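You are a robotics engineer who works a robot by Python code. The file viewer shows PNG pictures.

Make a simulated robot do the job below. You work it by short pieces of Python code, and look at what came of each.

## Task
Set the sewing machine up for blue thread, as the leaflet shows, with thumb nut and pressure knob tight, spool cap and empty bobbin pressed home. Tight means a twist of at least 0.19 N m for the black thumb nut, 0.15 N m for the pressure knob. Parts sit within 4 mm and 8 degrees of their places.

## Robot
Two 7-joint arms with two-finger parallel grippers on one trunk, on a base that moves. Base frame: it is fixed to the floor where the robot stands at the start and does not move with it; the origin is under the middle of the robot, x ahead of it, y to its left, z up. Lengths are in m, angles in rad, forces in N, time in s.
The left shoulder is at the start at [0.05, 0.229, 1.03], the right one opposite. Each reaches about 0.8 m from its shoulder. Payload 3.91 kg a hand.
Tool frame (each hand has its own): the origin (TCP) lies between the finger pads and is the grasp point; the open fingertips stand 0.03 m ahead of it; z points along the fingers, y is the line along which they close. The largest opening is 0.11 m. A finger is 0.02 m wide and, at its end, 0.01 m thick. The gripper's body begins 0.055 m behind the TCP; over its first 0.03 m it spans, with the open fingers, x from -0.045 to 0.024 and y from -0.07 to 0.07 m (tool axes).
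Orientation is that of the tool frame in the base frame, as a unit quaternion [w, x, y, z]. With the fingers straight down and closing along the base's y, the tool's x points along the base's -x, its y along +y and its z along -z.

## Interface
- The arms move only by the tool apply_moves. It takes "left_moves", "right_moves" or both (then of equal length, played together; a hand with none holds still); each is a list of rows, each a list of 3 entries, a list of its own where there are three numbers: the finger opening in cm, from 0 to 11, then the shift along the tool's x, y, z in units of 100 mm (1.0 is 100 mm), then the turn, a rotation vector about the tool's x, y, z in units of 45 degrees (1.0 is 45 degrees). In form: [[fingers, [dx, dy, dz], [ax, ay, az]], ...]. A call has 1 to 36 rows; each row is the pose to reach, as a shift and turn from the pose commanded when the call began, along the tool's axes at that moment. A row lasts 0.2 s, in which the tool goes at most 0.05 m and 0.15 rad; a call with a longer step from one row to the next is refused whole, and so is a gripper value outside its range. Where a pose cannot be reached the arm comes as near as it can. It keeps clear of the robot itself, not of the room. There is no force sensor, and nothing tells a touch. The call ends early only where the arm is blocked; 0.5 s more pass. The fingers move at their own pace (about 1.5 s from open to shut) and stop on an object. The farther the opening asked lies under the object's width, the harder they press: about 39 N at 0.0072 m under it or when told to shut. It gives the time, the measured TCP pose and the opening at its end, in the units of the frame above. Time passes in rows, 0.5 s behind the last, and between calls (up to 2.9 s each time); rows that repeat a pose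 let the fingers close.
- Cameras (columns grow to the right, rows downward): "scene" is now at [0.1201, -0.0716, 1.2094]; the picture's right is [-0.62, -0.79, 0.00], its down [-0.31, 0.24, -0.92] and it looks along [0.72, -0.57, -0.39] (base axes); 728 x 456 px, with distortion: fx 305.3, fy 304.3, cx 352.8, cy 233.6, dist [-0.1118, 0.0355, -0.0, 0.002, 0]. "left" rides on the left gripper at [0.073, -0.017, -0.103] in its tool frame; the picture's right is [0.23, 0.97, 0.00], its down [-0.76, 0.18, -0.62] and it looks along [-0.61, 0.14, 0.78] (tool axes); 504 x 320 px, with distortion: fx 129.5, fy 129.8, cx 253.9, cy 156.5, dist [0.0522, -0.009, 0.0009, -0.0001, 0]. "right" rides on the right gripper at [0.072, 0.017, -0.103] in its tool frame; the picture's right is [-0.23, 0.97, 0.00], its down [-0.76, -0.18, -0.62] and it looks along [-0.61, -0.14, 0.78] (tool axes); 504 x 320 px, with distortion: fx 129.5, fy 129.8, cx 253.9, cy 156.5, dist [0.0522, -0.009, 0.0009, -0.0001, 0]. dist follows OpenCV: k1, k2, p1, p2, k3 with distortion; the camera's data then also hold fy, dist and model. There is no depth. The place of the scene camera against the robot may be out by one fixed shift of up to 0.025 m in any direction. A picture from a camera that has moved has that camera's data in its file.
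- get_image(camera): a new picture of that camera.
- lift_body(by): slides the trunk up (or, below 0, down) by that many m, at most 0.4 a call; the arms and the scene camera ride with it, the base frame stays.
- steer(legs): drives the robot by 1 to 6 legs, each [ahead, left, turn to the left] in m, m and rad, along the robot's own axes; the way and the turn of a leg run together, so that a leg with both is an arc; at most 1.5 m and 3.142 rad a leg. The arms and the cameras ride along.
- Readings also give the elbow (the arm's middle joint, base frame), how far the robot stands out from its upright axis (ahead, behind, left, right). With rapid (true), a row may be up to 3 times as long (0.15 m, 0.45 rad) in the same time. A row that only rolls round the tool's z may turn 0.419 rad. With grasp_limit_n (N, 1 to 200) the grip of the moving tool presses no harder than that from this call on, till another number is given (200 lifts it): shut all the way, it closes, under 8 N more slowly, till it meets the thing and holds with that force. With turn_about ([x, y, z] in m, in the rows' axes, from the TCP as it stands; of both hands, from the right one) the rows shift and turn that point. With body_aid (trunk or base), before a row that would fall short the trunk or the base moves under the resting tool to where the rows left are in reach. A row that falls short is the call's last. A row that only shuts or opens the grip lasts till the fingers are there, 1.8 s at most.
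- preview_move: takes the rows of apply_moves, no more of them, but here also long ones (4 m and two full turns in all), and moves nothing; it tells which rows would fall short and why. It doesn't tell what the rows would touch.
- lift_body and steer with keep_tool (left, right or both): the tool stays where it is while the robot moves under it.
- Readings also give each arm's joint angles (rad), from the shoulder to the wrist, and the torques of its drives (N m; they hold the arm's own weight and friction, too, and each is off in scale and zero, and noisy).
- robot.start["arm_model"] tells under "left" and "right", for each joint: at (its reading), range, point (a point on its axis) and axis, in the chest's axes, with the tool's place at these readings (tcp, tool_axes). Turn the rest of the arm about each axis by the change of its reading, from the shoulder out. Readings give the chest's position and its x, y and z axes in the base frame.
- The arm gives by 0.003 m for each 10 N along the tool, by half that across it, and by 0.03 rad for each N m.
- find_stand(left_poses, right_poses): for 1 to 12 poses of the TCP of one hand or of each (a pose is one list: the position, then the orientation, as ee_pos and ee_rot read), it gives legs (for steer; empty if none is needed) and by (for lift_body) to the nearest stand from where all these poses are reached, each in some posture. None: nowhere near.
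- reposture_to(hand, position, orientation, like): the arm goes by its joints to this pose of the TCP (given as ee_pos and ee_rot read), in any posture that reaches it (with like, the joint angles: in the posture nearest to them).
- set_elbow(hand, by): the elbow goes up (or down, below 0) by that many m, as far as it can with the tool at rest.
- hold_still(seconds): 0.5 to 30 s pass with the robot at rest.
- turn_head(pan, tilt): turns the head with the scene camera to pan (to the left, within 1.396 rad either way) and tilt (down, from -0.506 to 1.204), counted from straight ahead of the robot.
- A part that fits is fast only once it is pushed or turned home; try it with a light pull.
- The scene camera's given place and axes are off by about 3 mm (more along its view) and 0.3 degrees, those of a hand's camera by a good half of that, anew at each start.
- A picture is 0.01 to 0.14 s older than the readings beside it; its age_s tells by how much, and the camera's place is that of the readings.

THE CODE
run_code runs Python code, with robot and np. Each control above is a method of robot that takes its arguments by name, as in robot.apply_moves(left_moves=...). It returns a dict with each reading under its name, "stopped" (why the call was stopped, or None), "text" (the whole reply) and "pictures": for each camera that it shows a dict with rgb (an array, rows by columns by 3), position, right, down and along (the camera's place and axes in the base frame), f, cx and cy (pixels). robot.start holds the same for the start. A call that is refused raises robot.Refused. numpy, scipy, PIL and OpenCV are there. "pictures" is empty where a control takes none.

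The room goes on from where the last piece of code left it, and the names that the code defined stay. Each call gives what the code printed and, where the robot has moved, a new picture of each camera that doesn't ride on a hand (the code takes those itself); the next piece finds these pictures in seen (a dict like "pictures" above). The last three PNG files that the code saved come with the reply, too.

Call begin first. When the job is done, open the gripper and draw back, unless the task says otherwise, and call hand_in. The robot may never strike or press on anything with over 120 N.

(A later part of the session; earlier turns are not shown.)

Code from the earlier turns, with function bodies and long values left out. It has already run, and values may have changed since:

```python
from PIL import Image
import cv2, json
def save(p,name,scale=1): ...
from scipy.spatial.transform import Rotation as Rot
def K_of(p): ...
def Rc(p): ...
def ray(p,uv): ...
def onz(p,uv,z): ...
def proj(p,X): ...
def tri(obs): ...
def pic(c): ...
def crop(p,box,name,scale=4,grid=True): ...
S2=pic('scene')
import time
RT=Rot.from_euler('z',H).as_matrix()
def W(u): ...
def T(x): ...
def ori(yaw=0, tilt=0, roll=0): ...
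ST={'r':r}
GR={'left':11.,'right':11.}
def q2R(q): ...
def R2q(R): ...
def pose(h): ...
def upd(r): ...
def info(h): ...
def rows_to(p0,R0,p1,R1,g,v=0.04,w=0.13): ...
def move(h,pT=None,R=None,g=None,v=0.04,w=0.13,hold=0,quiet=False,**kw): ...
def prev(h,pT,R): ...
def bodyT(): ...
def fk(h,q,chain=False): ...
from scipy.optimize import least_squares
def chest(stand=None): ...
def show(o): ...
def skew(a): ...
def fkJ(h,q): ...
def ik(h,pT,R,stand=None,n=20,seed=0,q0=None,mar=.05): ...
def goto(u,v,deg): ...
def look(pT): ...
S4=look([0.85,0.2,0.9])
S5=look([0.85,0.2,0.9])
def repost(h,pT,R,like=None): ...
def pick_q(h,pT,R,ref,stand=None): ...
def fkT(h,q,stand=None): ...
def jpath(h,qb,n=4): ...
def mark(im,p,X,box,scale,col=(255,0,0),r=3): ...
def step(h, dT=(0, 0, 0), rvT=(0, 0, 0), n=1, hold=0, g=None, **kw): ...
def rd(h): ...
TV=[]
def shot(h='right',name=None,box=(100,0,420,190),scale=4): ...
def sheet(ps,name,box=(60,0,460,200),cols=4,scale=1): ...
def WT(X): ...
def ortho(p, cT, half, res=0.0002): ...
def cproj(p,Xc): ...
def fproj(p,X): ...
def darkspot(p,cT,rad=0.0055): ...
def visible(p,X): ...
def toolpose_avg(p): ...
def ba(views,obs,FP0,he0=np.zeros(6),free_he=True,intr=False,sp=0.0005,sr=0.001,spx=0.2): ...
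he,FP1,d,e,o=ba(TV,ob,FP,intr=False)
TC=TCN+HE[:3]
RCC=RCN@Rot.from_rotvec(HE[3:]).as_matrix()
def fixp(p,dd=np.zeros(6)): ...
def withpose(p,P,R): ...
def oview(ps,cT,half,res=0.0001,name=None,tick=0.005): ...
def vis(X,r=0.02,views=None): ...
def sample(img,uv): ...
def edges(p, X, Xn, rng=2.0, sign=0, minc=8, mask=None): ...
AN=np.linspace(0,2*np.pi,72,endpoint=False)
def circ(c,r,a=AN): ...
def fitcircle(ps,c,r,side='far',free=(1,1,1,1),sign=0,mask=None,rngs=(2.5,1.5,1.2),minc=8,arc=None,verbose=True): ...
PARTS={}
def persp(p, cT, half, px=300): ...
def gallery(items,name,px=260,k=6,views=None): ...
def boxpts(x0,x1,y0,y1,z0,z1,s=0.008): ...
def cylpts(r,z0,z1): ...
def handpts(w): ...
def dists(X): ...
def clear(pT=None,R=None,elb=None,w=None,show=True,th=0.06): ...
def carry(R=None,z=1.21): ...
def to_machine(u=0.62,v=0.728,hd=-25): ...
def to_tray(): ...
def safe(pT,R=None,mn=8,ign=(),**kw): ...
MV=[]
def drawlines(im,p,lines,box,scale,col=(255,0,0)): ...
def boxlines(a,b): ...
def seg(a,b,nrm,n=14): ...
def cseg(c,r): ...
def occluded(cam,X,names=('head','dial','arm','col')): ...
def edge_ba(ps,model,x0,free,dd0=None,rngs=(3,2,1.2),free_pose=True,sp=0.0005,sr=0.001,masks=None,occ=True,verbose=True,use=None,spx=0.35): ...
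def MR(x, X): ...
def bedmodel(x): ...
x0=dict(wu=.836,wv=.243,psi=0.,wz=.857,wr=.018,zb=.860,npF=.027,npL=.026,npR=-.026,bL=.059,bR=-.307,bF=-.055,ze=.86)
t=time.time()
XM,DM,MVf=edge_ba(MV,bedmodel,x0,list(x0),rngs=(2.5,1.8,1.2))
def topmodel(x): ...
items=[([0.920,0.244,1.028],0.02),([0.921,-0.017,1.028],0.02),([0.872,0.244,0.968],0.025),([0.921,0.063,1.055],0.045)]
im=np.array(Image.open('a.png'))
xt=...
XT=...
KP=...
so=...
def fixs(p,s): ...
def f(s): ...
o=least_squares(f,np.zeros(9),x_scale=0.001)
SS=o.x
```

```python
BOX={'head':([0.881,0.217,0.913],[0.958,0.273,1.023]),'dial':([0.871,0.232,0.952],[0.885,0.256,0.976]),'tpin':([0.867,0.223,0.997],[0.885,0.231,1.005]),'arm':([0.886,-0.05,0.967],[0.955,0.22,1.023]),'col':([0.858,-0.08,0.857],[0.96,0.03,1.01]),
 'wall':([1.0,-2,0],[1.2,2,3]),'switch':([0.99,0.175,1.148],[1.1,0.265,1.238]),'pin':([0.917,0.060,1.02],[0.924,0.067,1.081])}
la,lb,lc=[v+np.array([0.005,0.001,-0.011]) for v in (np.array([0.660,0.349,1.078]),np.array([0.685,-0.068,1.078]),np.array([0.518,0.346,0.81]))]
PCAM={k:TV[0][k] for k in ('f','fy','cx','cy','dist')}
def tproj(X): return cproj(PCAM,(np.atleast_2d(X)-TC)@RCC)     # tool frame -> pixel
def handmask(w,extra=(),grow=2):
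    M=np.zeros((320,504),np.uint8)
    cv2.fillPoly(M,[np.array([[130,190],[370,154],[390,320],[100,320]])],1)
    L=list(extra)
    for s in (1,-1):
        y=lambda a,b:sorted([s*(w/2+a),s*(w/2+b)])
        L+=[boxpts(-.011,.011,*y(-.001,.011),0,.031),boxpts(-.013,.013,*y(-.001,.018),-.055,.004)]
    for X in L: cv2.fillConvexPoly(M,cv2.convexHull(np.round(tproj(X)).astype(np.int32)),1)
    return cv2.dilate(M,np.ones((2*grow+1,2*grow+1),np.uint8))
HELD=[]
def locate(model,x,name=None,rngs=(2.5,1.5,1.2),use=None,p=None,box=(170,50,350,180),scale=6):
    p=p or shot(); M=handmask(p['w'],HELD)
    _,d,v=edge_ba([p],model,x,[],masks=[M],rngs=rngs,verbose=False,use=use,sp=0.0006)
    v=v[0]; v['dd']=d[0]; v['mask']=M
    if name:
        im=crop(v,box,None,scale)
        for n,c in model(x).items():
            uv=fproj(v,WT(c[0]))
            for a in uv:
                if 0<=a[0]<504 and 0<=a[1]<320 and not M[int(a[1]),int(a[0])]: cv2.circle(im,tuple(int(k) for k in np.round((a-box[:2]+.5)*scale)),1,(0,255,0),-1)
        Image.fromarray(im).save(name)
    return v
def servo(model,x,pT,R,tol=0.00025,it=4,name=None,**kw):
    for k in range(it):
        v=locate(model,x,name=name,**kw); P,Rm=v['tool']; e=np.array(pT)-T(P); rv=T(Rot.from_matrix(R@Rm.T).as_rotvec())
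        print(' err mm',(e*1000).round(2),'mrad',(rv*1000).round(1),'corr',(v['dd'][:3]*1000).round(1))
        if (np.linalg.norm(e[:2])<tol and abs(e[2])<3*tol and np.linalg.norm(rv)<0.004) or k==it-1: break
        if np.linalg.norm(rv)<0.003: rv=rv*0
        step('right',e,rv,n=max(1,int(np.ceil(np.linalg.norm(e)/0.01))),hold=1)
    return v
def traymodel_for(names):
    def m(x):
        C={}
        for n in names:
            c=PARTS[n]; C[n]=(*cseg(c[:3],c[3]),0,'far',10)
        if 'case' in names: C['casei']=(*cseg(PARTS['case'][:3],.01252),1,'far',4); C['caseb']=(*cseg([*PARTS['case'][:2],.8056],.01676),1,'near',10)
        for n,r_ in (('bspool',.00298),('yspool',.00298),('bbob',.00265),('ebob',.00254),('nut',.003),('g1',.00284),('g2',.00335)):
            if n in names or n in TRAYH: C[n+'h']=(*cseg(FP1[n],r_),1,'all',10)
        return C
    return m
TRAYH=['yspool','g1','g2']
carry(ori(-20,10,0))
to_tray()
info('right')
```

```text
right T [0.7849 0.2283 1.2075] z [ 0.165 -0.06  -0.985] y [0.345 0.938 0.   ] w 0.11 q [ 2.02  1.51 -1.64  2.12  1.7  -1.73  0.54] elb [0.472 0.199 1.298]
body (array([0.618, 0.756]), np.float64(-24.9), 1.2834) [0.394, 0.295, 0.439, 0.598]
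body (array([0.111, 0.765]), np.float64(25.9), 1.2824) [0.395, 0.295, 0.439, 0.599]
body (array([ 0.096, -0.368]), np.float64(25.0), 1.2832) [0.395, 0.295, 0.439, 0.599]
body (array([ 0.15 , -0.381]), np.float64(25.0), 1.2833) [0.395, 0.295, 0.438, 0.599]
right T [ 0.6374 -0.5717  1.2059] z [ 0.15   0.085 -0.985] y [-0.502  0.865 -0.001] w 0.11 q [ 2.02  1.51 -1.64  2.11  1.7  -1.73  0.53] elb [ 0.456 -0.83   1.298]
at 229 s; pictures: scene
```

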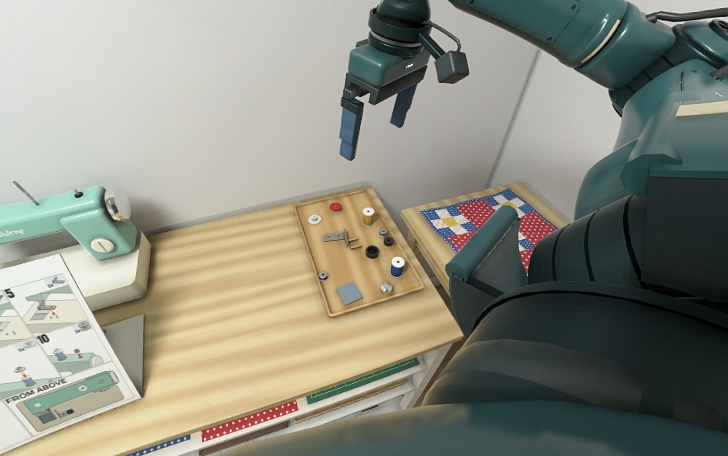

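```python
def tcp_for(tip,R): return np.array(tip)-0.03*T(R[:,2])
move('right',[0.70,-0.60,1.05],ori(0,12,0),g=4.6)
upd(robot.lift_body(by=-0.06))
Rg=ori(0,12,0); c=PARTS['case']
# pad centre line passes through the case's axis 2 mm under its top
tip=np.array([c[0]+0.0005,c[1],0.8125]); pg=tcp_for(tip,Rg)
move('right',pg+[0,0,0.03],Rg,hold=1)
tm=traymodel_for(['case','nut','ebob','bspool','bbob'])
v=servo(tm,{},pg+[0,0,0.015],Rg,name='a.png')
print(ST['r']['right_gripper_width'])
```

```text
right T [ 0.6985 -0.5979  1.0507] z [ 0.208 -0.002 -0.978] y [ 0.003  1.    -0.002] w 0.0462 q [ 1.67  1.48 -1.83  1.97  1.34 -1.3   0.97] elb [ 0.466 -0.824  1.286]
right T [ 0.7113 -0.6177  0.8704] z [ 0.208 -0.002 -0.978] y [ 0.001  1.    -0.002] w 0.0462 q [ 1.44  1.35 -2.01  1.74  1.21 -0.89  1.01] elb [ 0.497 -0.797  1.217]
 err mm [  0.7  -0.4 -12.7] mrad [ 2.1  1.4 -1.3] corr [ 0.2  0.3 -0.3]
 err mm [-0.27 -0.36 -0.77] mrad [ 2.2  1.6 -1.8] corr [ 0.4 -0.2 -0.2]
 err mm [-0.4  -0.58 -1.27] mrad [-5.5  0.5 -1.5] corr [ 0.  -0.6  0.3]
 err mm [0.19 0.93 0.81] mrad [ 2.7 -2.6 -2.4] corr [0.1 0.1 0.1]
0.0462
at 235 s; pictures: scene, a.png
```

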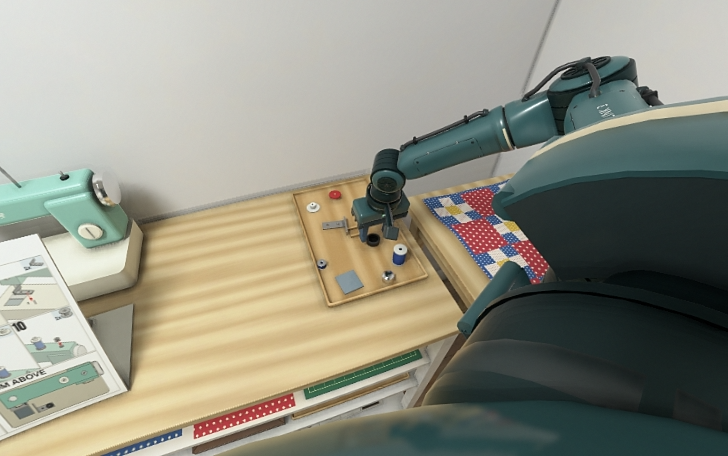

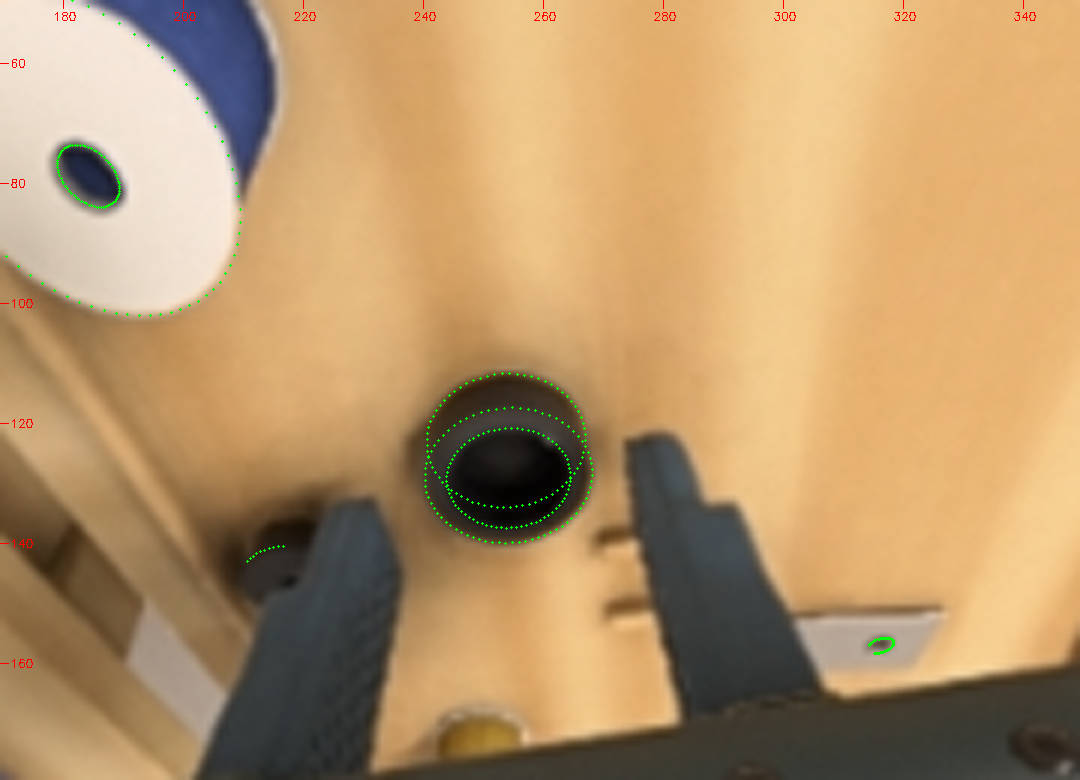

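```python
def meas(m=None,x={}): 
    v=locate(m or tm,x); return v
base=T(meas()['tool'][0]); cum=np.zeros(3)
def rep(tag):
    v=meas(); print(tag,'cmd',(cum*1000).round(1),'got',((T(v['tool'][0])-base)*1000).round(2),'rot',(T(Rot.from_matrix(v['tool'][1]@Rg.T).as_rotvec())*1000).round(1))
step('right',hold=8);rep('wait')
for d_ in [(0,.0004,0)]*4+[(0,-.0004,0)]*4+[(.0004,0,0)]*3+[(-.0004,0,0)]*3:
    cum+=d_; step('right',d_,hold=2); rep('')
```

```text
wait cmd [0. 0. 0.] got [ 0.05  0.01 -0.07] rot [-1.9  2.2  3. ]
 cmd [0.  0.4 0. ] got [ 0.44  0.9  -0.07] rot [-1.4  3.2  2.9]
 cmd [0.  0.8 0. ] got [ 0.38  0.9  -0.13] rot [-1.4  3.4  3. ]
 cmd [0.  1.2 0. ] got [ 0.44  0.87 -0.1 ] rot [-1.5  4.2  2.8]
 cmd [0.  1.6 0. ] got [-0.57  1.21 -0.1 ] rot [-1.5  3.8  2.6]
 cmd [0.  1.2 0. ] got [-0.52  1.13 -0.11] rot [-1.4  3.5  2.6]
 cmd [0.  0.8 0. ] got [-0.47  1.2  -0.14] rot [-1.3  3.8  2.9]
 cmd [0.  0.4 0. ] got [ 0.5   0.87 -0.03] rot [-1.7  3.3  2.5]
 cmd [0. 0. 0.] got [-0.12 -0.02  0.11] rot [-1.8  1.9  2. ]
 cmd [0.4 0.  0. ] got [ 0.02 -0.11  0.  ] rot [-1.6  2.4  2.6]
 cmd [0.8 0.  0. ] got [ 0.57  0.86 -0.12] rot [-1.4  3.7  2.9]
 cmd [1.2 0.  0. ] got [ 0.42  0.9  -0.02] rot [-2.   3.7  2.6]
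 cmd [0.8 0.  0. ] got [ 0.53  0.85 -0.12] rot [-1.4  3.7  2.9]
 cmd [0.4 0.  0. ] got [ 0.52  0.86 -0.11] rot [-1.4  3.7  3. ]
 cmd [0. 0. 0.] got [ 0.05 -0.04  0.08] rot [-1.9  2.6  2.6]
at 247 s; pictures: scene
```

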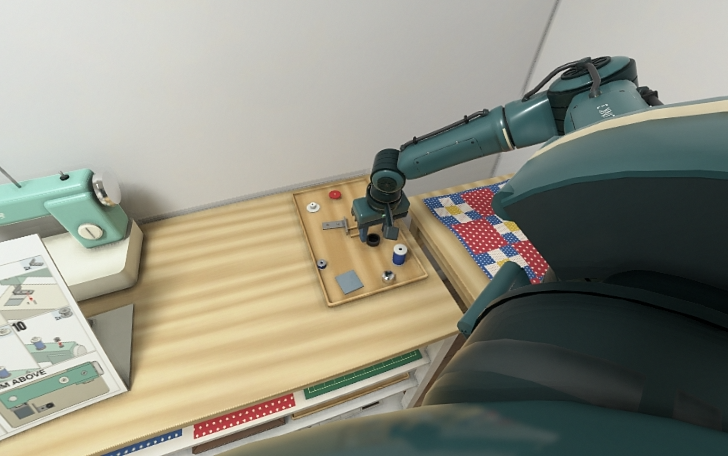

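```python
v=servo(tm,{},pg,Rg,tol=0.0005,it=3)
def grip(g,limit=None,h='right'):
    GR[h]=g; kw={} if limit is None else {'grasp_limit_n':limit}
    upd(robot.apply_moves(**{h+'_moves':[[float(g),[0,0,0],[0,0,0]]]},**kw))
    upd(robot.apply_moves(**{h+'_moves':[[float(g),[0,0,0],[0,0,0]]]*3}))
    print('width',ST['r'][h+'_gripper_width'])
grip(0,12)
v1=locate(traymodel_for(['bspool','bbob']),{},name='a.png')
print(T(v1['tool'][0])-pg)
c1=fitcircle([v1],c[:3],c[3],'far',free=(1,1,0,0),mask=v1['mask'])
c2=fitcircle([v1],[c[0],c[1],.8056],.01676,'near',free=(1,1,0,0),mask=v1['mask'])
```

```text
err mm [  0.1    0.94 -14.26] mrad [ 1.9 -2.6 -2.7] corr [ 0.5 -0.   0.7]
 err mm [-0.17 -0.41 -0.07] mrad [ 1.8 -4.7  7.5] corr [ 0.1 -0.9 -0.4]
 err mm [ 0.26 -0.14  0.02] mrad [-2.9  6.4 -2. ] corr [ 0.5 -0.8 -0.6]
width 0.0328
[-0.00048061 -0.00019733  0.00061382]
circle [ 717.86 -617.06  817.31   16.89] n 16 med 0.04
circle [ 717.5  -616.84  805.6    16.76] n 22 med 0.075
at 250 s; pictures: scene, a.png
```

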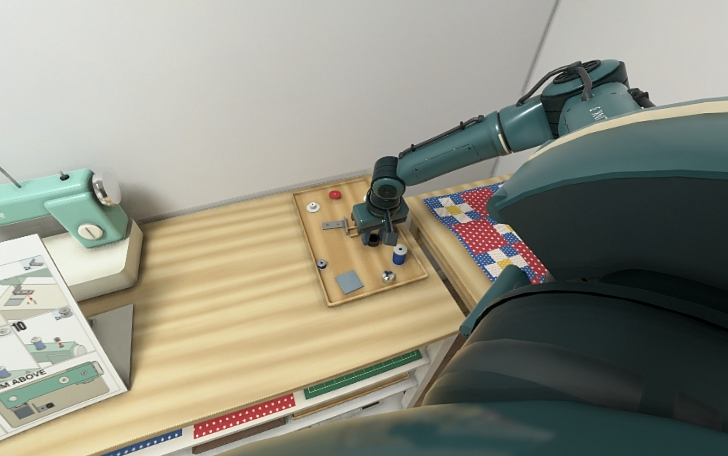

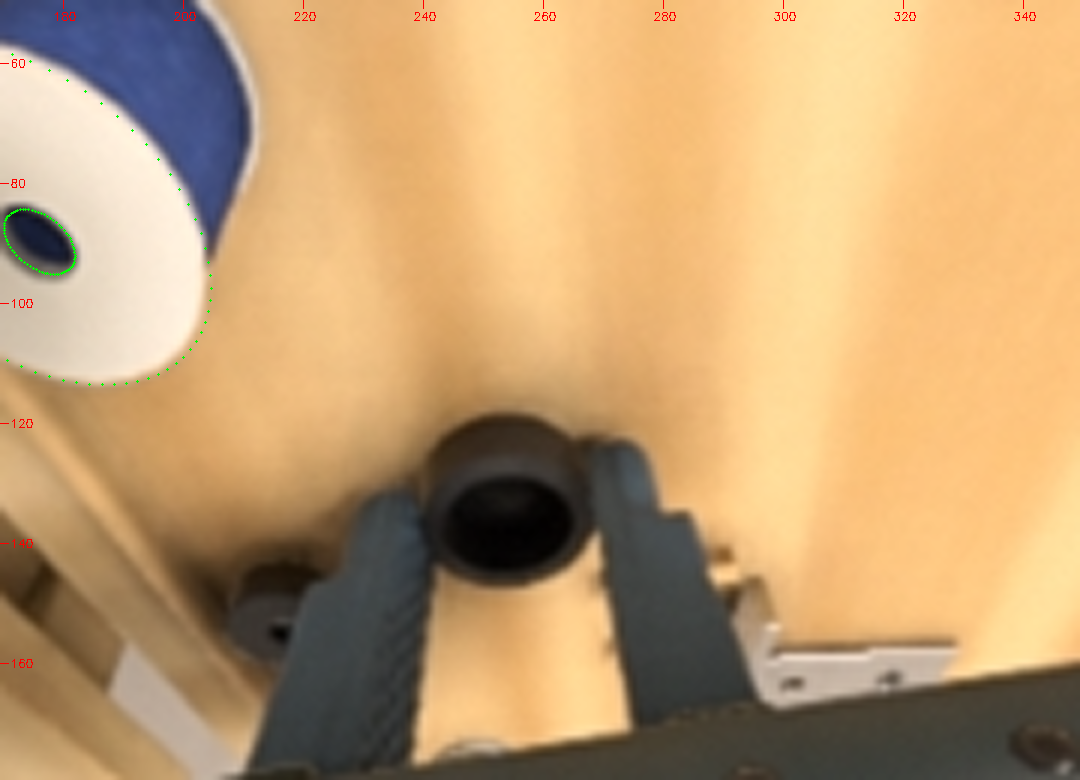

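```python
def inhand(v,XT_): P,R=v['tool']; return R.T@(W(XT_)-P)
IH={'b':inhand(v1,[.7177,-.61695,.805]),'R':v1['tool'][1].T@RT}   # bottom centre, table axes in tool frame
print(IH['b']*1000)
def heldview(p):
    # picture with a virtual pose so that the held part's frame (origin bottom centre, table axes at pick) is the table frame
    R=RT@IH['R'].T; return withpose(p,-R@IH['b'],R)
step('right',(0,0,0.03),n=4,hold=1)
p=shot(); hv=heldview(p); M=handmask(p['w'])
fitcircle([hv],[0,0,.0123],.01689,'far',free=(1,1,0,0),mask=M); fitcircle([hv],[0,0,.0006],.01676,'near',free=(1,1,0,0),mask=M)
move('right',[0.68,-0.58,1.0],Rg)
upd(robot.lift_body(by=0.06))
def inspect(name='a.png',views=((-70,0),),dist=0.27,dz=-0.12,half=0.04,az=-20):
    c,C=chest(); hd=bodyT()[1]
    a=np.radians(hd+az); cam=c+C@np.array([0.05,0,0.17])+0.09*np.array([np.cos(a),np.sin(a),0])
    tip=cam+np.array([dist*np.cos(a),dist*np.sin(a),dz]); out=[]
    P,R0=pose('right'); Rp=RT.T@R0@IH['R']; 
    for yaw,_ in views:
        R=RT@Rot.from_euler('z',hd+az+yaw,degrees=True).as_matrix()@IH['R'].T
        move('right',tcp_for(tip,R),R,hold=1,quiet=True)
        s=fixs(look(tip),SS); s['hand']=pose('right'); out.append(s)
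    return out
I1=inspect(views=((-90,0),))
def showin(s,cT=None,half=0.04,px=800,marks=()):
    P,R=s['hand']; c=T(P+R@np.array([0,0,0.025])) if cT is None else cT
    im,el,dist=persp(s,c,half,px); print('elev',round(el,1),'dist',round(dist,3)); return im
Image.fromarray(showin(I1[0])).save('a.png'); info('right')
```

```text
[ 2.05492533  0.14083618 37.91130302]
circle [ 0.1  -0.03 12.3  16.89] n 16 med 0.058
circle [-0.2   0.12  0.6  16.76] n 22 med 0.048
right T [ 0.681  -0.5796  1.0008] z [ 0.208  0.    -0.978] y [-0.004  1.    -0.001] w 0.0328 q [ 1.66  1.47 -1.83  2.04  1.31 -1.3   1.06] elb [ 0.469 -0.819  1.237]
elev 23.0 dist 0.28
right T [ 0.554  -0.319   1.3633] z [ 0.02  -0.22  -0.975] y [0.996 0.087 0.001] w 0.0328 q [ 2.55  0.34 -2.05  1.53  2.41 -1.81  2.88] elb [ 0.483 -0.571  1.526]
at 258 s; pictures: scene, a.png
```

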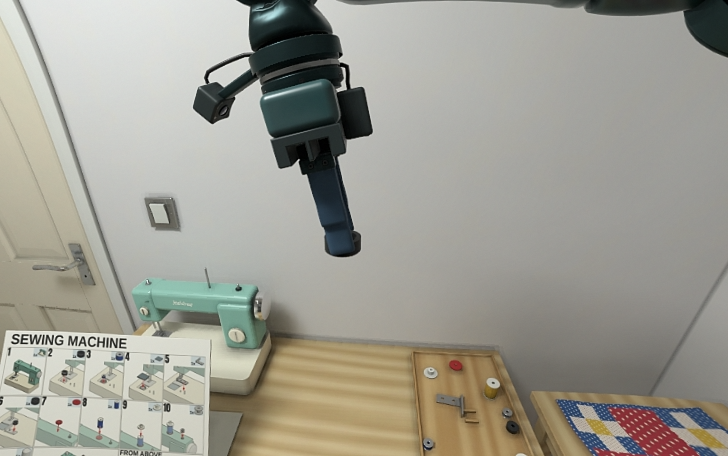

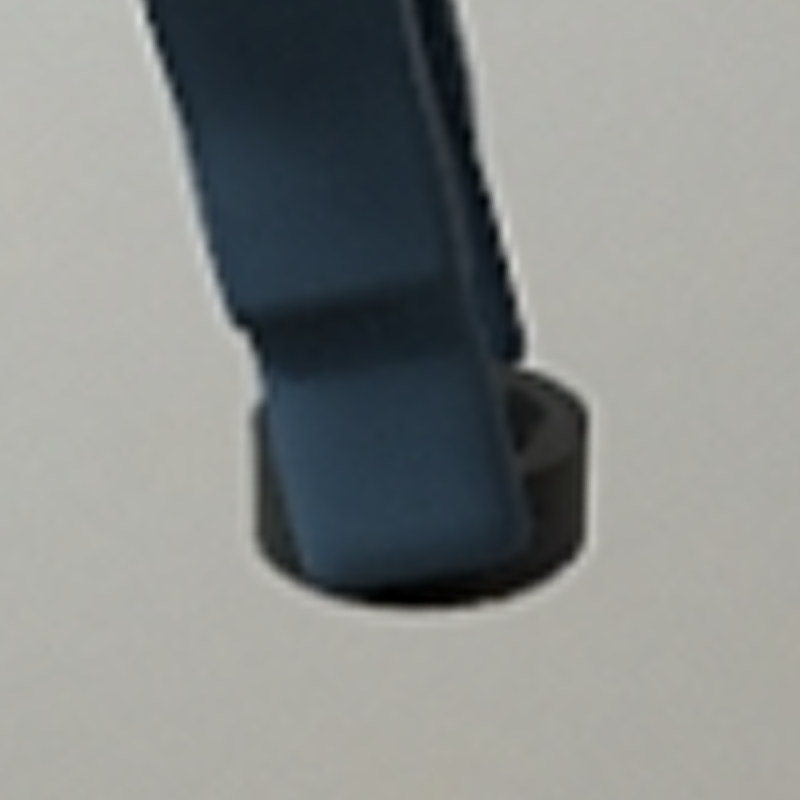

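```python
carry(ori(10,12,0))
def go_machine(u=0.66):
    goto(0.12,-0.38,25)
    to_machine(u=u)
    info('right');clear()
go_machine()
S9=look([0.85,0.2,0.92])
p=shot(); hv=heldview(p); M=handmask(p['w'])
fitcircle([hv],[0,0,.0123],.01689,'far',free=(1,1,0,0),mask=M); fitcircle([hv],[0,0,.0006],.01676,'near',free=(1,1,0,0),mask=M)
```

```text
off by 0.0044 0.009
right T [ 0.6354 -0.5709  1.2057] z [ 0.211  0.042 -0.977] y [-0.175  0.984  0.004] w 0.0328 q [ 2.42  1.5  -2.05  2.17  1.65 -1.71  0.92] elb [ 0.454 -0.833  1.307]
body (array([ 0.114, -0.38 ]), np.float64(25.2), 1.2834) [0.392, 0.295, 0.439, 0.6]
body (array([0.114, 0.758]), np.float64(-24.4), 1.2829) [0.392, 0.295, 0.439, 0.6]
body (array([0.665, 0.746]), np.float64(-24.7), 1.2836) [0.393, 0.295, 0.439, 0.6]
body (array([0.656, 0.728]), np.float64(-24.6), 1.2832) [0.393, 0.295, 0.438, 0.601]
right T [0.8253 0.2336 1.2045] z [ 0.165 -0.136 -0.977] y [0.642 0.767 0.001] w 0.0327 q [ 2.42  1.49 -2.05  2.17  1.65 -1.71  0.92] elb [0.511 0.204 1.307]
clear mm {}
circle [-1.000e-02 -1.000e-02  1.230e+01  1.689e+01] n 16 med 0.065
circle [-0.17  0.19  0.6  16.76] n 22 med 0.058
at 280 s; pictures: scene
```

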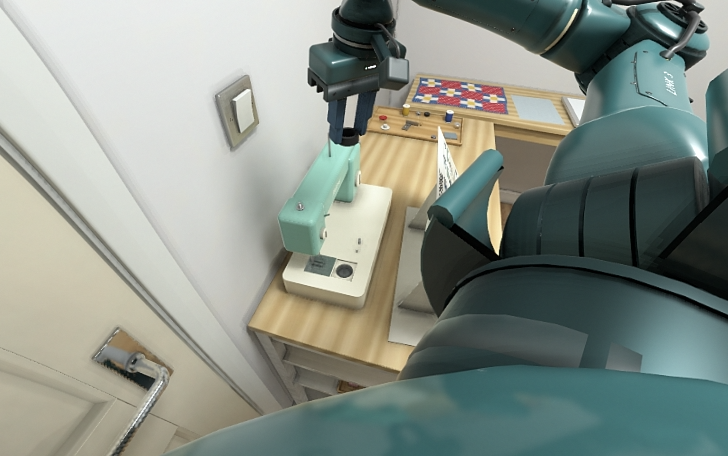

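```python
np.set_printoptions(suppress=True,linewidth=200)
def place_pose(bT,yaw=0):
    R=RT@Rot.from_euler('z',yaw,degrees=True).as_matrix()@IH['R'].T
    return np.array(bT)-T(R@IH['b']),R
def part_now(v): P,R=v['tool']; return T(P+R@IH['b']),T(R@IH['R'][:,2])
def heldcyl(r,h,z0=0): return [np.vstack([circ([0,0,z0],r),circ([0,0,h],r)])@IH['R'].T+IH['b']]
HELD[:]=heldcyl(.017,.0125)
def enter(v=0.2435):
    safe([0.81,v,1.12],ori(0,4,0),quiet=True)
    safe([0.81,v,0.97],ori(0,4,0),mn=10,quiet=True);clear()
enter()
WELL=np.array([XM['wu'],XM['wv'],0])
pp,Rp=place_pose(WELL+[0,0,0.866]); print(pp)
safe(pp+[-0.012,0,0.02],Rp,mn=7);clear()
safe(pp,Rp,mn=6,hold=1);clear()
v=servo(bedmodel,XM,pp,Rp,tol=0.0004,name='a.png')
print(part_now(v)); clear()
S=fixs(pic('scene'),SS); Image.fromarray(persp(S,[0.84,0.2435,0.92],0.1,800)[0]).save('b.png')
```

```text
clear mm {'leaf': 26, 'head': 35, 'tpin': 37, 'arm': 39, 'dial': 45}
[0.83123557 0.24326914 0.90345825]
right T [0.8201 0.2427 0.9255] z [ 0.221  0.004 -0.975] y [-0.     1.     0.004] w 0.0327 q [ 1.61  1.45 -2.24  2.04  1.19 -0.8   0.3 ] elb [0.532 0.197 1.272]
clear mm {'tpin': 17, 'leaf': 24, 'dial': 31, 'head': 31, 'arm': 36, 'fore_leaf': 39}
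off by 0.0032 0.005
right T [0.8296 0.2442 0.9009] z [ 0.221  0.004 -0.975] y [-0.     1.     0.004] w 0.0327 q [ 1.49  1.37 -2.18  1.97  1.16 -0.74  0.34] elb [0.554 0.196 1.266]
clear mm {'dial': 12, 'tpin': 13, 'head': 22, 'arm': 27, 'fore_leaf': 28, 'leaf': 44}
 err mm [1.31 0.14 2.34] mrad [-0.9  3.8  0.6] corr [ 0.6 -1.  -0. ]
 err mm [-0.54  0.21 -0.03] mrad [ 2.2 -4.7  1.7] corr [-0.3  0.3 -0.6]
 err mm [-0.59  0.34 -0.04] mrad [ 2.2 -4.4  1.6] corr [-0.3  0.3 -0.6]
 err mm [ 0.04 -0.23 -0.42] mrad [-1.5  3.8  1.2] corr [-0.5 -0.6 -0.6]
(array([0.83752387, 0.24385291, 0.86644346]), array([-0.0037652 , -0.00151374,  0.99999177]))
clear mm {'dial': 10, 'tpin': 11, 'head': 20, 'arm': 25, 'fore_leaf': 30, 'leaf': 43}
at 286 s; pictures: scene, a.png, b.png
```

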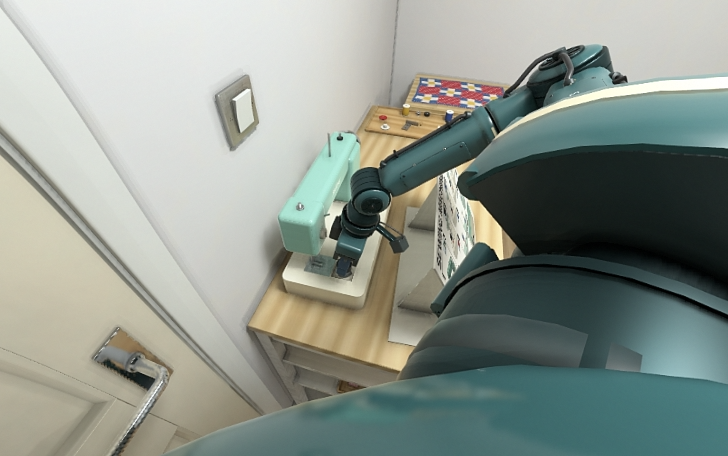

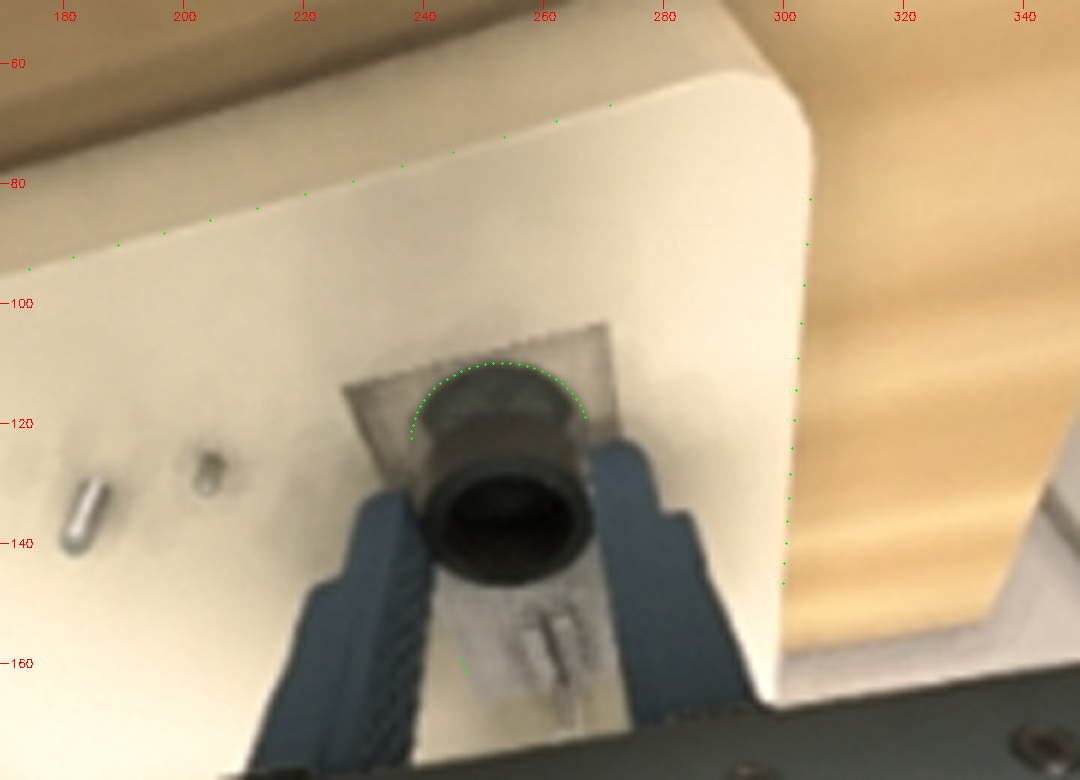

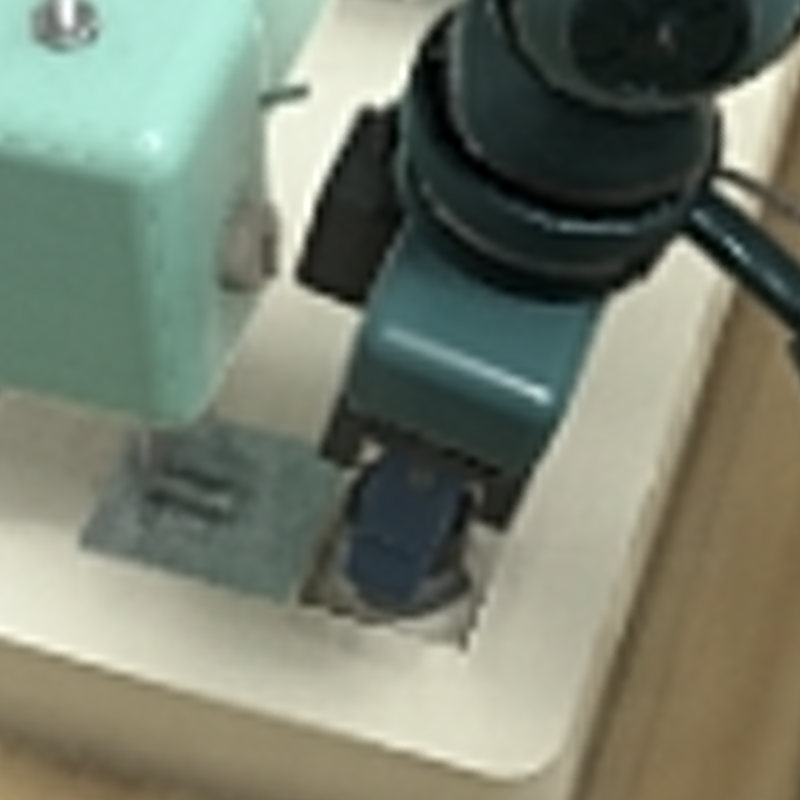

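```python
pp,Rp=place_pose(WELL+[0,0,0.8515])
step('right',(0,0,-0.009),n=3,hold=1)
v=servo(bedmodel,XM,pp,Rp,tol=0.0006,it=3,name='a.png')
print(part_now(v)); clear()
```

```text
err mm [ 0.19 -1.41 -5.58] mrad [-0.7  3.6  2.1] corr [-0.2  0.1 -0.2]
 err mm [-0.54  0.41 -0.73] mrad [-2.1  2.8 -7.8] corr [-0.5 -0.5 -0.2]
 err mm [ 0.39 -0.28 -0.13] mrad [ 2.4 -5.   1.3] corr [-0.5  0.1  0.3]
(array([0.83684817, 0.24375275, 0.85160331]), array([0.00496443, 0.00239282, 0.99998481]))
clear mm {'dial': 9, 'tpin': 12, 'head': 19, 'fore_leaf': 22, 'arm': 24, 'leaf': 52}
at 288 s; pictures: scene, a.png
```

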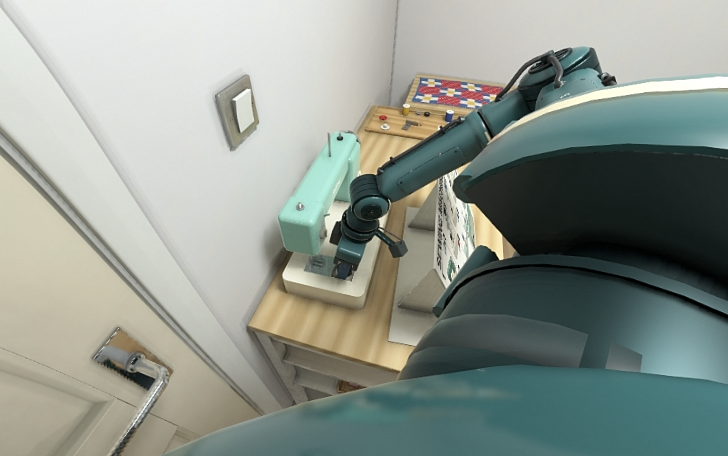

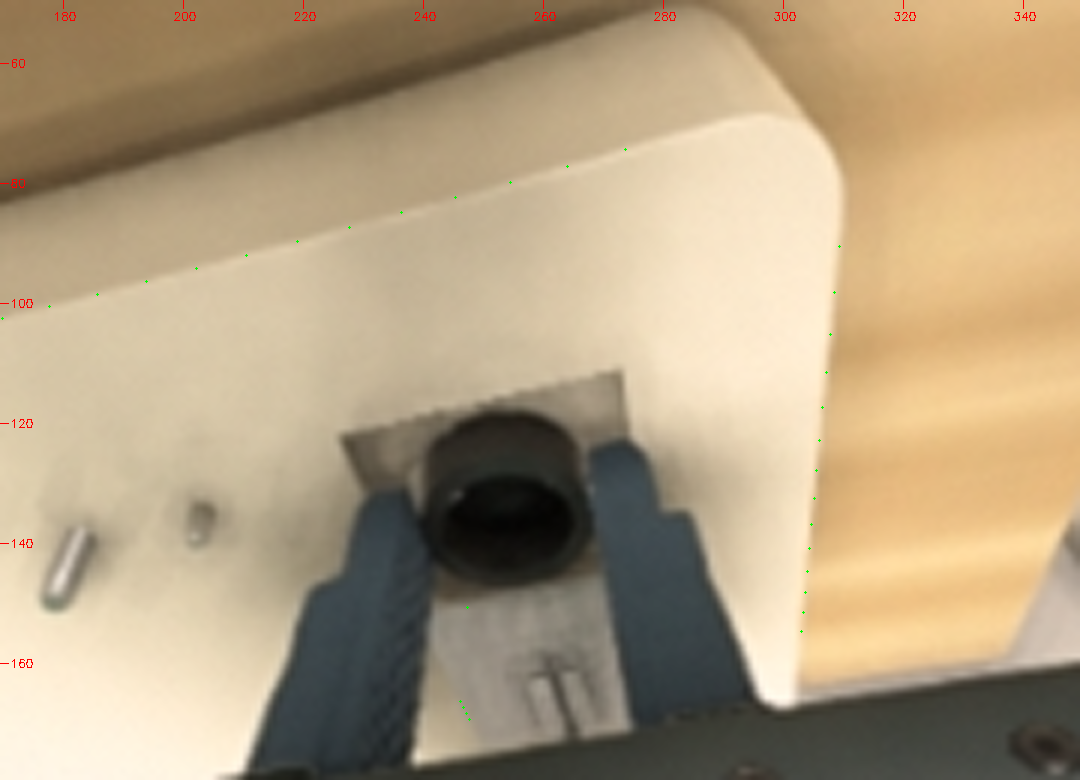

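```python
grip(4.4); HELD[:]=[]
step('right',(-0.004,0,0.012),n=3,hold=1)
v=locate(bedmodel,XM,name='a.png'); AV=[v]
safe([0.815,0.2435,0.93],ori(0,6,0),hold=1,g=8)
v=locate(bedmodel,XM); AV.append(v)
safe([0.81,0.2435,0.99],ori(0,4,0),hold=1)
v=locate(bedmodel,XM); AV.append(v)
S=fixs(pic('scene'),SS)
Image.fromarray(np.hstack([persp(p,[0.8374,0.2435,0.853],0.035,400)[0] for p in AV+[S]])).save('b.png')
```

```text
width 0.0437
right T [0.8151 0.243  0.9293] z [ 0.109  0.004 -0.994] y [0.001 1.    0.004] w 0.0797 q [ 1.54  1.42 -2.12  2.02  1.26 -0.95  0.27] elb [0.539 0.194 1.274]
right T [0.8085 0.2431 0.9919] z [ 0.069 -0.001 -0.998] y [ 0.001  1.    -0.001] w 0.0797 q [ 1.65  1.51 -2.01  2.12  1.36 -1.19  0.22] elb [0.513 0.204 1.28 ]
at 292 s; pictures: scene, a.png, b.png
```

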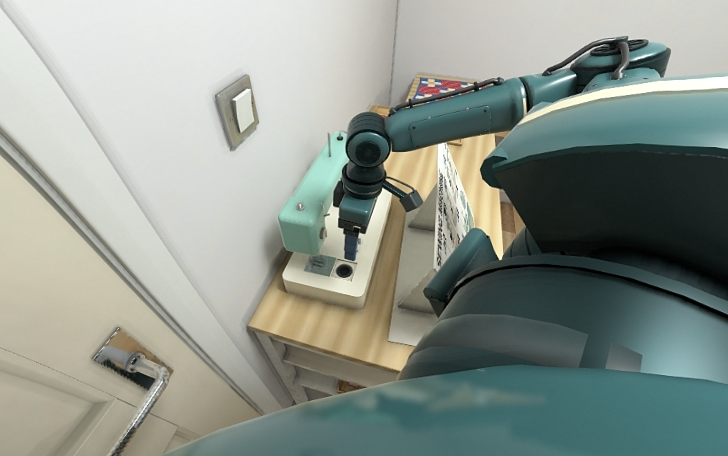

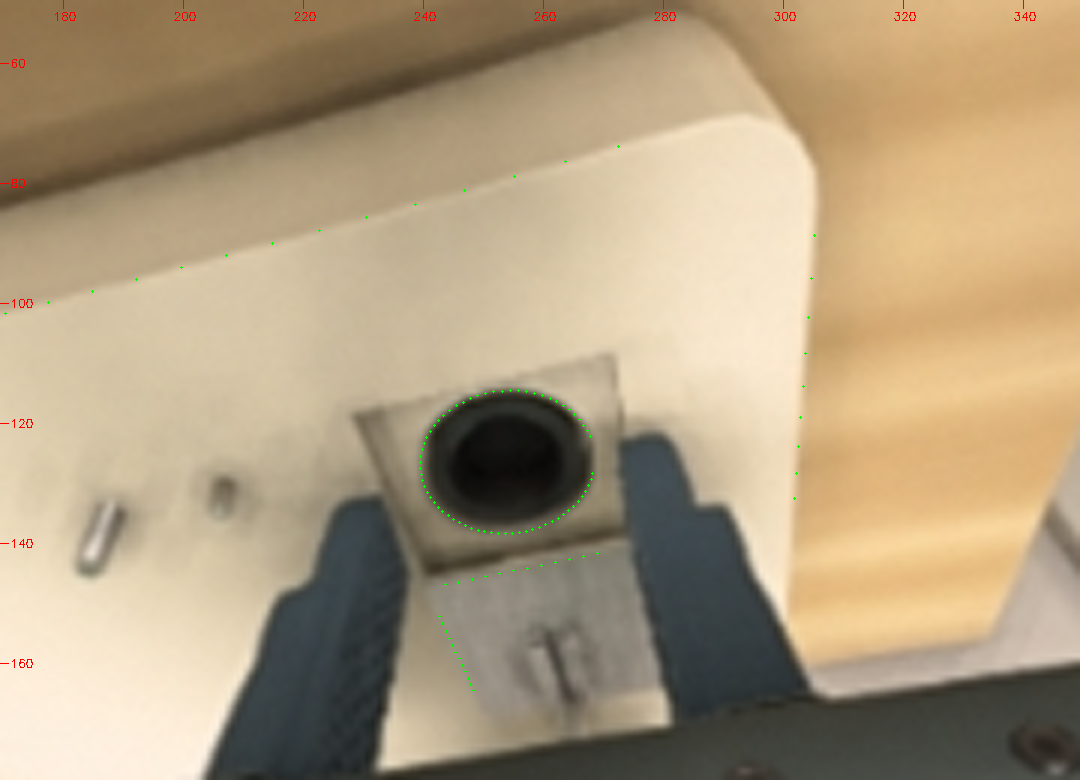

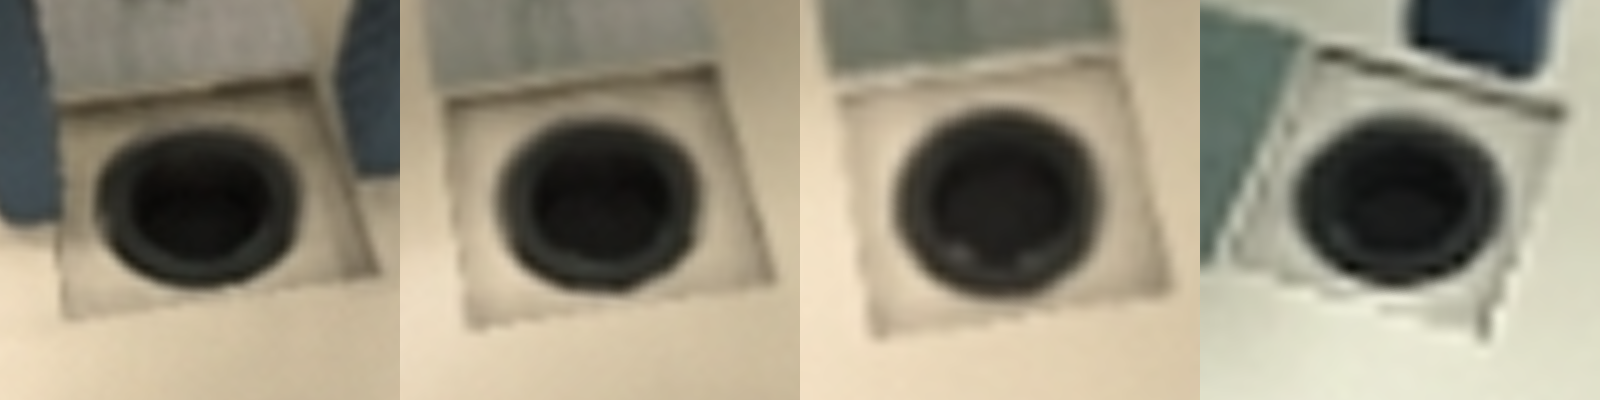

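```python
CASEI=fitcircle(AV+[S],[.8374,.2435,.853],.0125,'all',sign=1,minc=3,mask=False,free=(1,1,1,0))
fitcircle(AV,[.8374,.2435,.853],.0125,'far',sign=1,minc=3,mask=False,free=(1,1,0,0))
ps=vis([0.692,-0.475,0.812],0.018)
ims=[oview([p],[0.692,-0.478,0.8135],0.025,0.000125) for p in ps[:8]]
for im,p in zip(ims,ps): cv2.putText(im,str(T(p['position']).round(2)),(60,390),0,.5,(0,0,255),1)
Image.fromarray(np.vstack([np.hstack(ims[:4]),np.hstack(ims[4:8])])).save('a.png')
```

```text
circle [837.97 243.21 851.73  12.5 ] n 204 med 0.13
circle [836.52 243.39 853.    12.5 ] n 89 med 0.075
at 292 s; pictures: a.png
```

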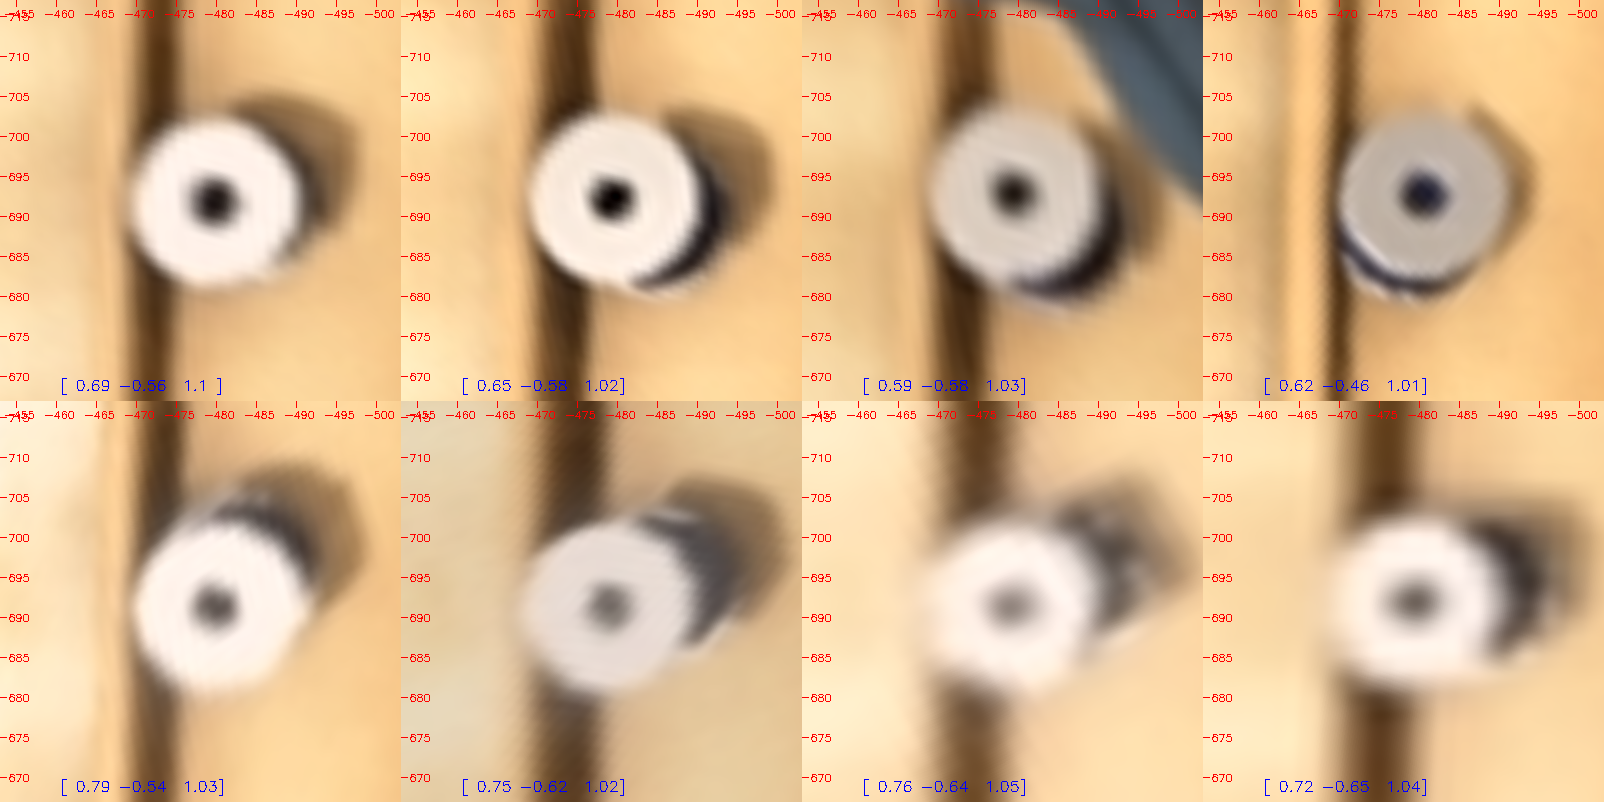

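```python
def leave():
    P,R=pose('right'); p=T(P)
    if p[2]<1.05: safe([0.81,p[1],1.12],ori(0,4,0),quiet=True)
    carry(ori(-20,10,0)); to_tray()
leave()
def over(pg,Rg,g,h=0.035):
    move('right',[pg[0]-0.01,pg[1],1.05],Rg,g=g,quiet=True)
    z=ST['r']['chest position'][2]
    if z>1.25: upd(robot.lift_body(by=-0.06))
    move('right',pg+[0,0,h],Rg,hold=1)
Rg=ori(90,12,0); c=PARTS['bbob']
tip=np.array([c[0],c[1]-0.003,0.8105]); pg=tcp_for(tip,Rg)
over(pg,Rg,3.2)
tm=traymodel_for(['bbob'])
v=servo(tm,{},pg+[0,0,0.012],Rg,name='a.png',tol=0.0005)
```

```text
off by 0.0041 0.001
off by 0.003 0.006
right T [0.8248 0.2353 1.2092] z [ 0.165 -0.054 -0.985] y [0.341 0.94  0.006] w 0.0797 q [ 1.94  1.51 -1.55  2.11  1.71 -1.74  0.54] elb [0.513 0.205 1.299]
body (array([0.655, 0.757]), np.float64(-24.5), 1.2833) [0.394, 0.295, 0.439, 0.598]
body (array([0.104, 0.766]), np.float64(25.3), 1.284) [0.394, 0.295, 0.439, 0.599]
body (array([ 0.116, -0.394]), np.float64(25.4), 1.2832) [0.394, 0.295, 0.438, 0.599]
body (array([ 0.15 , -0.375]), np.float64(25.9), 1.2837) [0.394, 0.295, 0.439, 0.599]
off by 0.0031 0.005
right T [ 0.6899 -0.4888  0.8771] z [-0.005  0.209 -0.978] y [-1.    -0.003  0.004] w 0.032 q [ 1.37  1.14 -1.88  1.68  1.56 -0.92 -0.61] elb [ 0.539 -0.746  1.205]
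 err mm [  1.11  -1.2  -23.85] mrad [-1.6 -4.  -3.9] corr [ 0.8 -0.5 -1.3]
 err mm [ 0.3   0.13 -0.14] mrad [-2.3 -3.7  4.5] corr [-0.6  0.3  0. ]
 err mm [-0.72 -0.46 -0.12] mrad [2.  4.1 4.4] corr [-0.  -0.3  0.3]
 err mm [ 0.79 -0.18 -0.12] mrad [ 1.5  4.5 -4.6] corr [0.3 0.2 0.2]
at 321 s; pictures: scene, a.png
```

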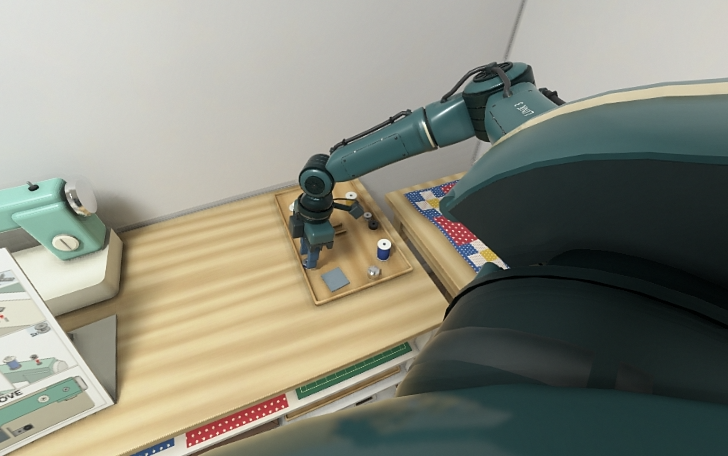

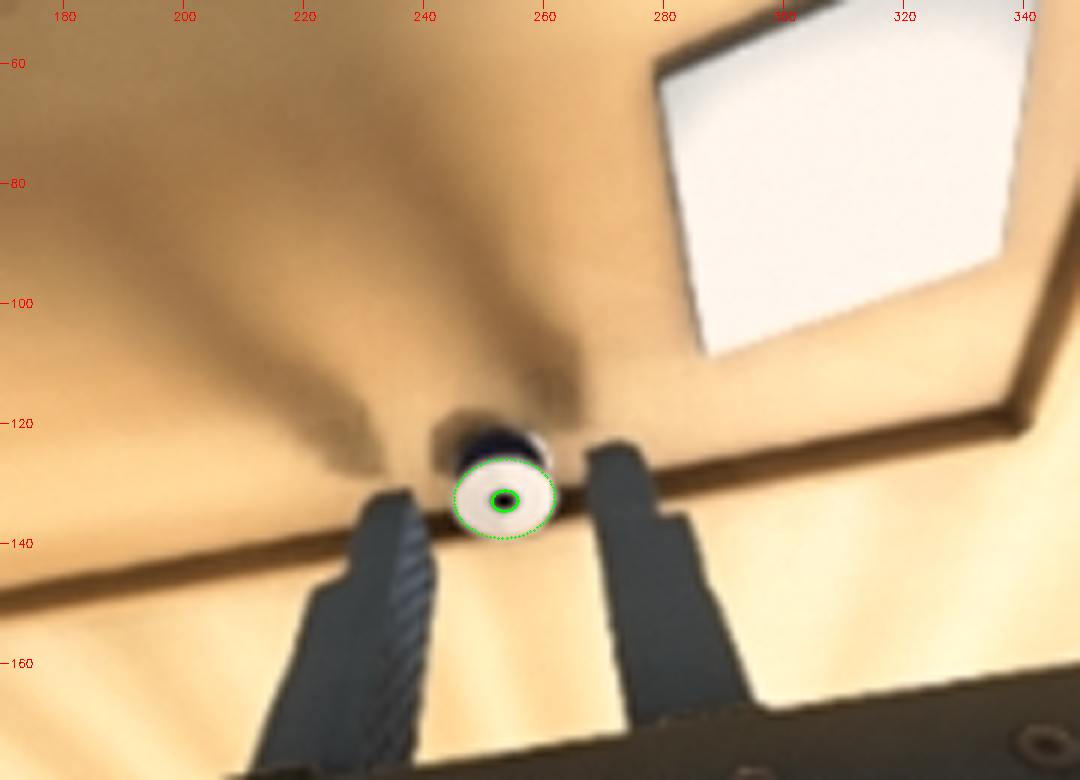

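```python
def servo(model,x,pT,R,tol=0.0004,it=4,name=None,ztol=0.0007,rtol=0.008,**kw):
    # aims the fingertip point rather than the TCP; leaves small angle errors (wrist play) alone
    b=np.array([0,0,0.033]); goal=np.array(pT)+T(R@b)
    for k in range(it):
        v=locate(model,x,name=name,**kw); P,Rm=v['tool']; e=goal-T(P+Rm@b); rv=T(Rot.from_matrix(R@Rm.T).as_rotvec())
        print(' err mm',(e*1000).round(2),'mrad',(rv*1000).round(1),'corr',(v['dd'][:3]*1000).round(1))
        rv=np.where(np.abs(rv)>rtol,rv*0.7,0)
        if (np.linalg.norm(e[:2])<tol and abs(e[2])<ztol and not rv.any()) or k==it-1: break
        e=np.where(np.abs(e)<0.0015,e*0.75,e)
        step('right',e,rv,n=max(1,int(np.ceil(np.linalg.norm(e)/0.005))),hold=1)
    return v
v=servo(tm,{},pg,Rg,tol=0.0005,it=4)
grip(0,10)
v1=locate(traymodel_for([]),{},name='a.png')
print(T(v1['tool'][0])-pg)
c1=fitcircle([v1],c[:3],c[3],'far',free=(1,1,0,0),mask=v1['mask'])
c2=fitcircle([v1],FP1['bbob'],.00265,'all',free=(1,1,0,0),mask=False,sign=1)
```

```text
err mm [  0.65  -0.16 -12.09] mrad [ 1.5  4.5 -4.6] corr [0.3 0.2 0.2]
 err mm [-1.28  0.1   1.89] mrad [ 0.3  4.7 -4.9] corr [ 0.2 -0.7 -0.3]
 err mm [ 0.32  0.13 -0.41] mrad [ 1.2  5.1 -3.9] corr [-0.1 -0.2 -0.4]
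width 0.0197
[-0.00036633 -0.00049664  0.00048836]
circle [ 691.96 -481.33  815.24   10.27] n 8 med 0.024
circle [ 690.99 -480.32  815.31    2.65] n 72 med 0.043
at 325 s; pictures: scene, a.png
```

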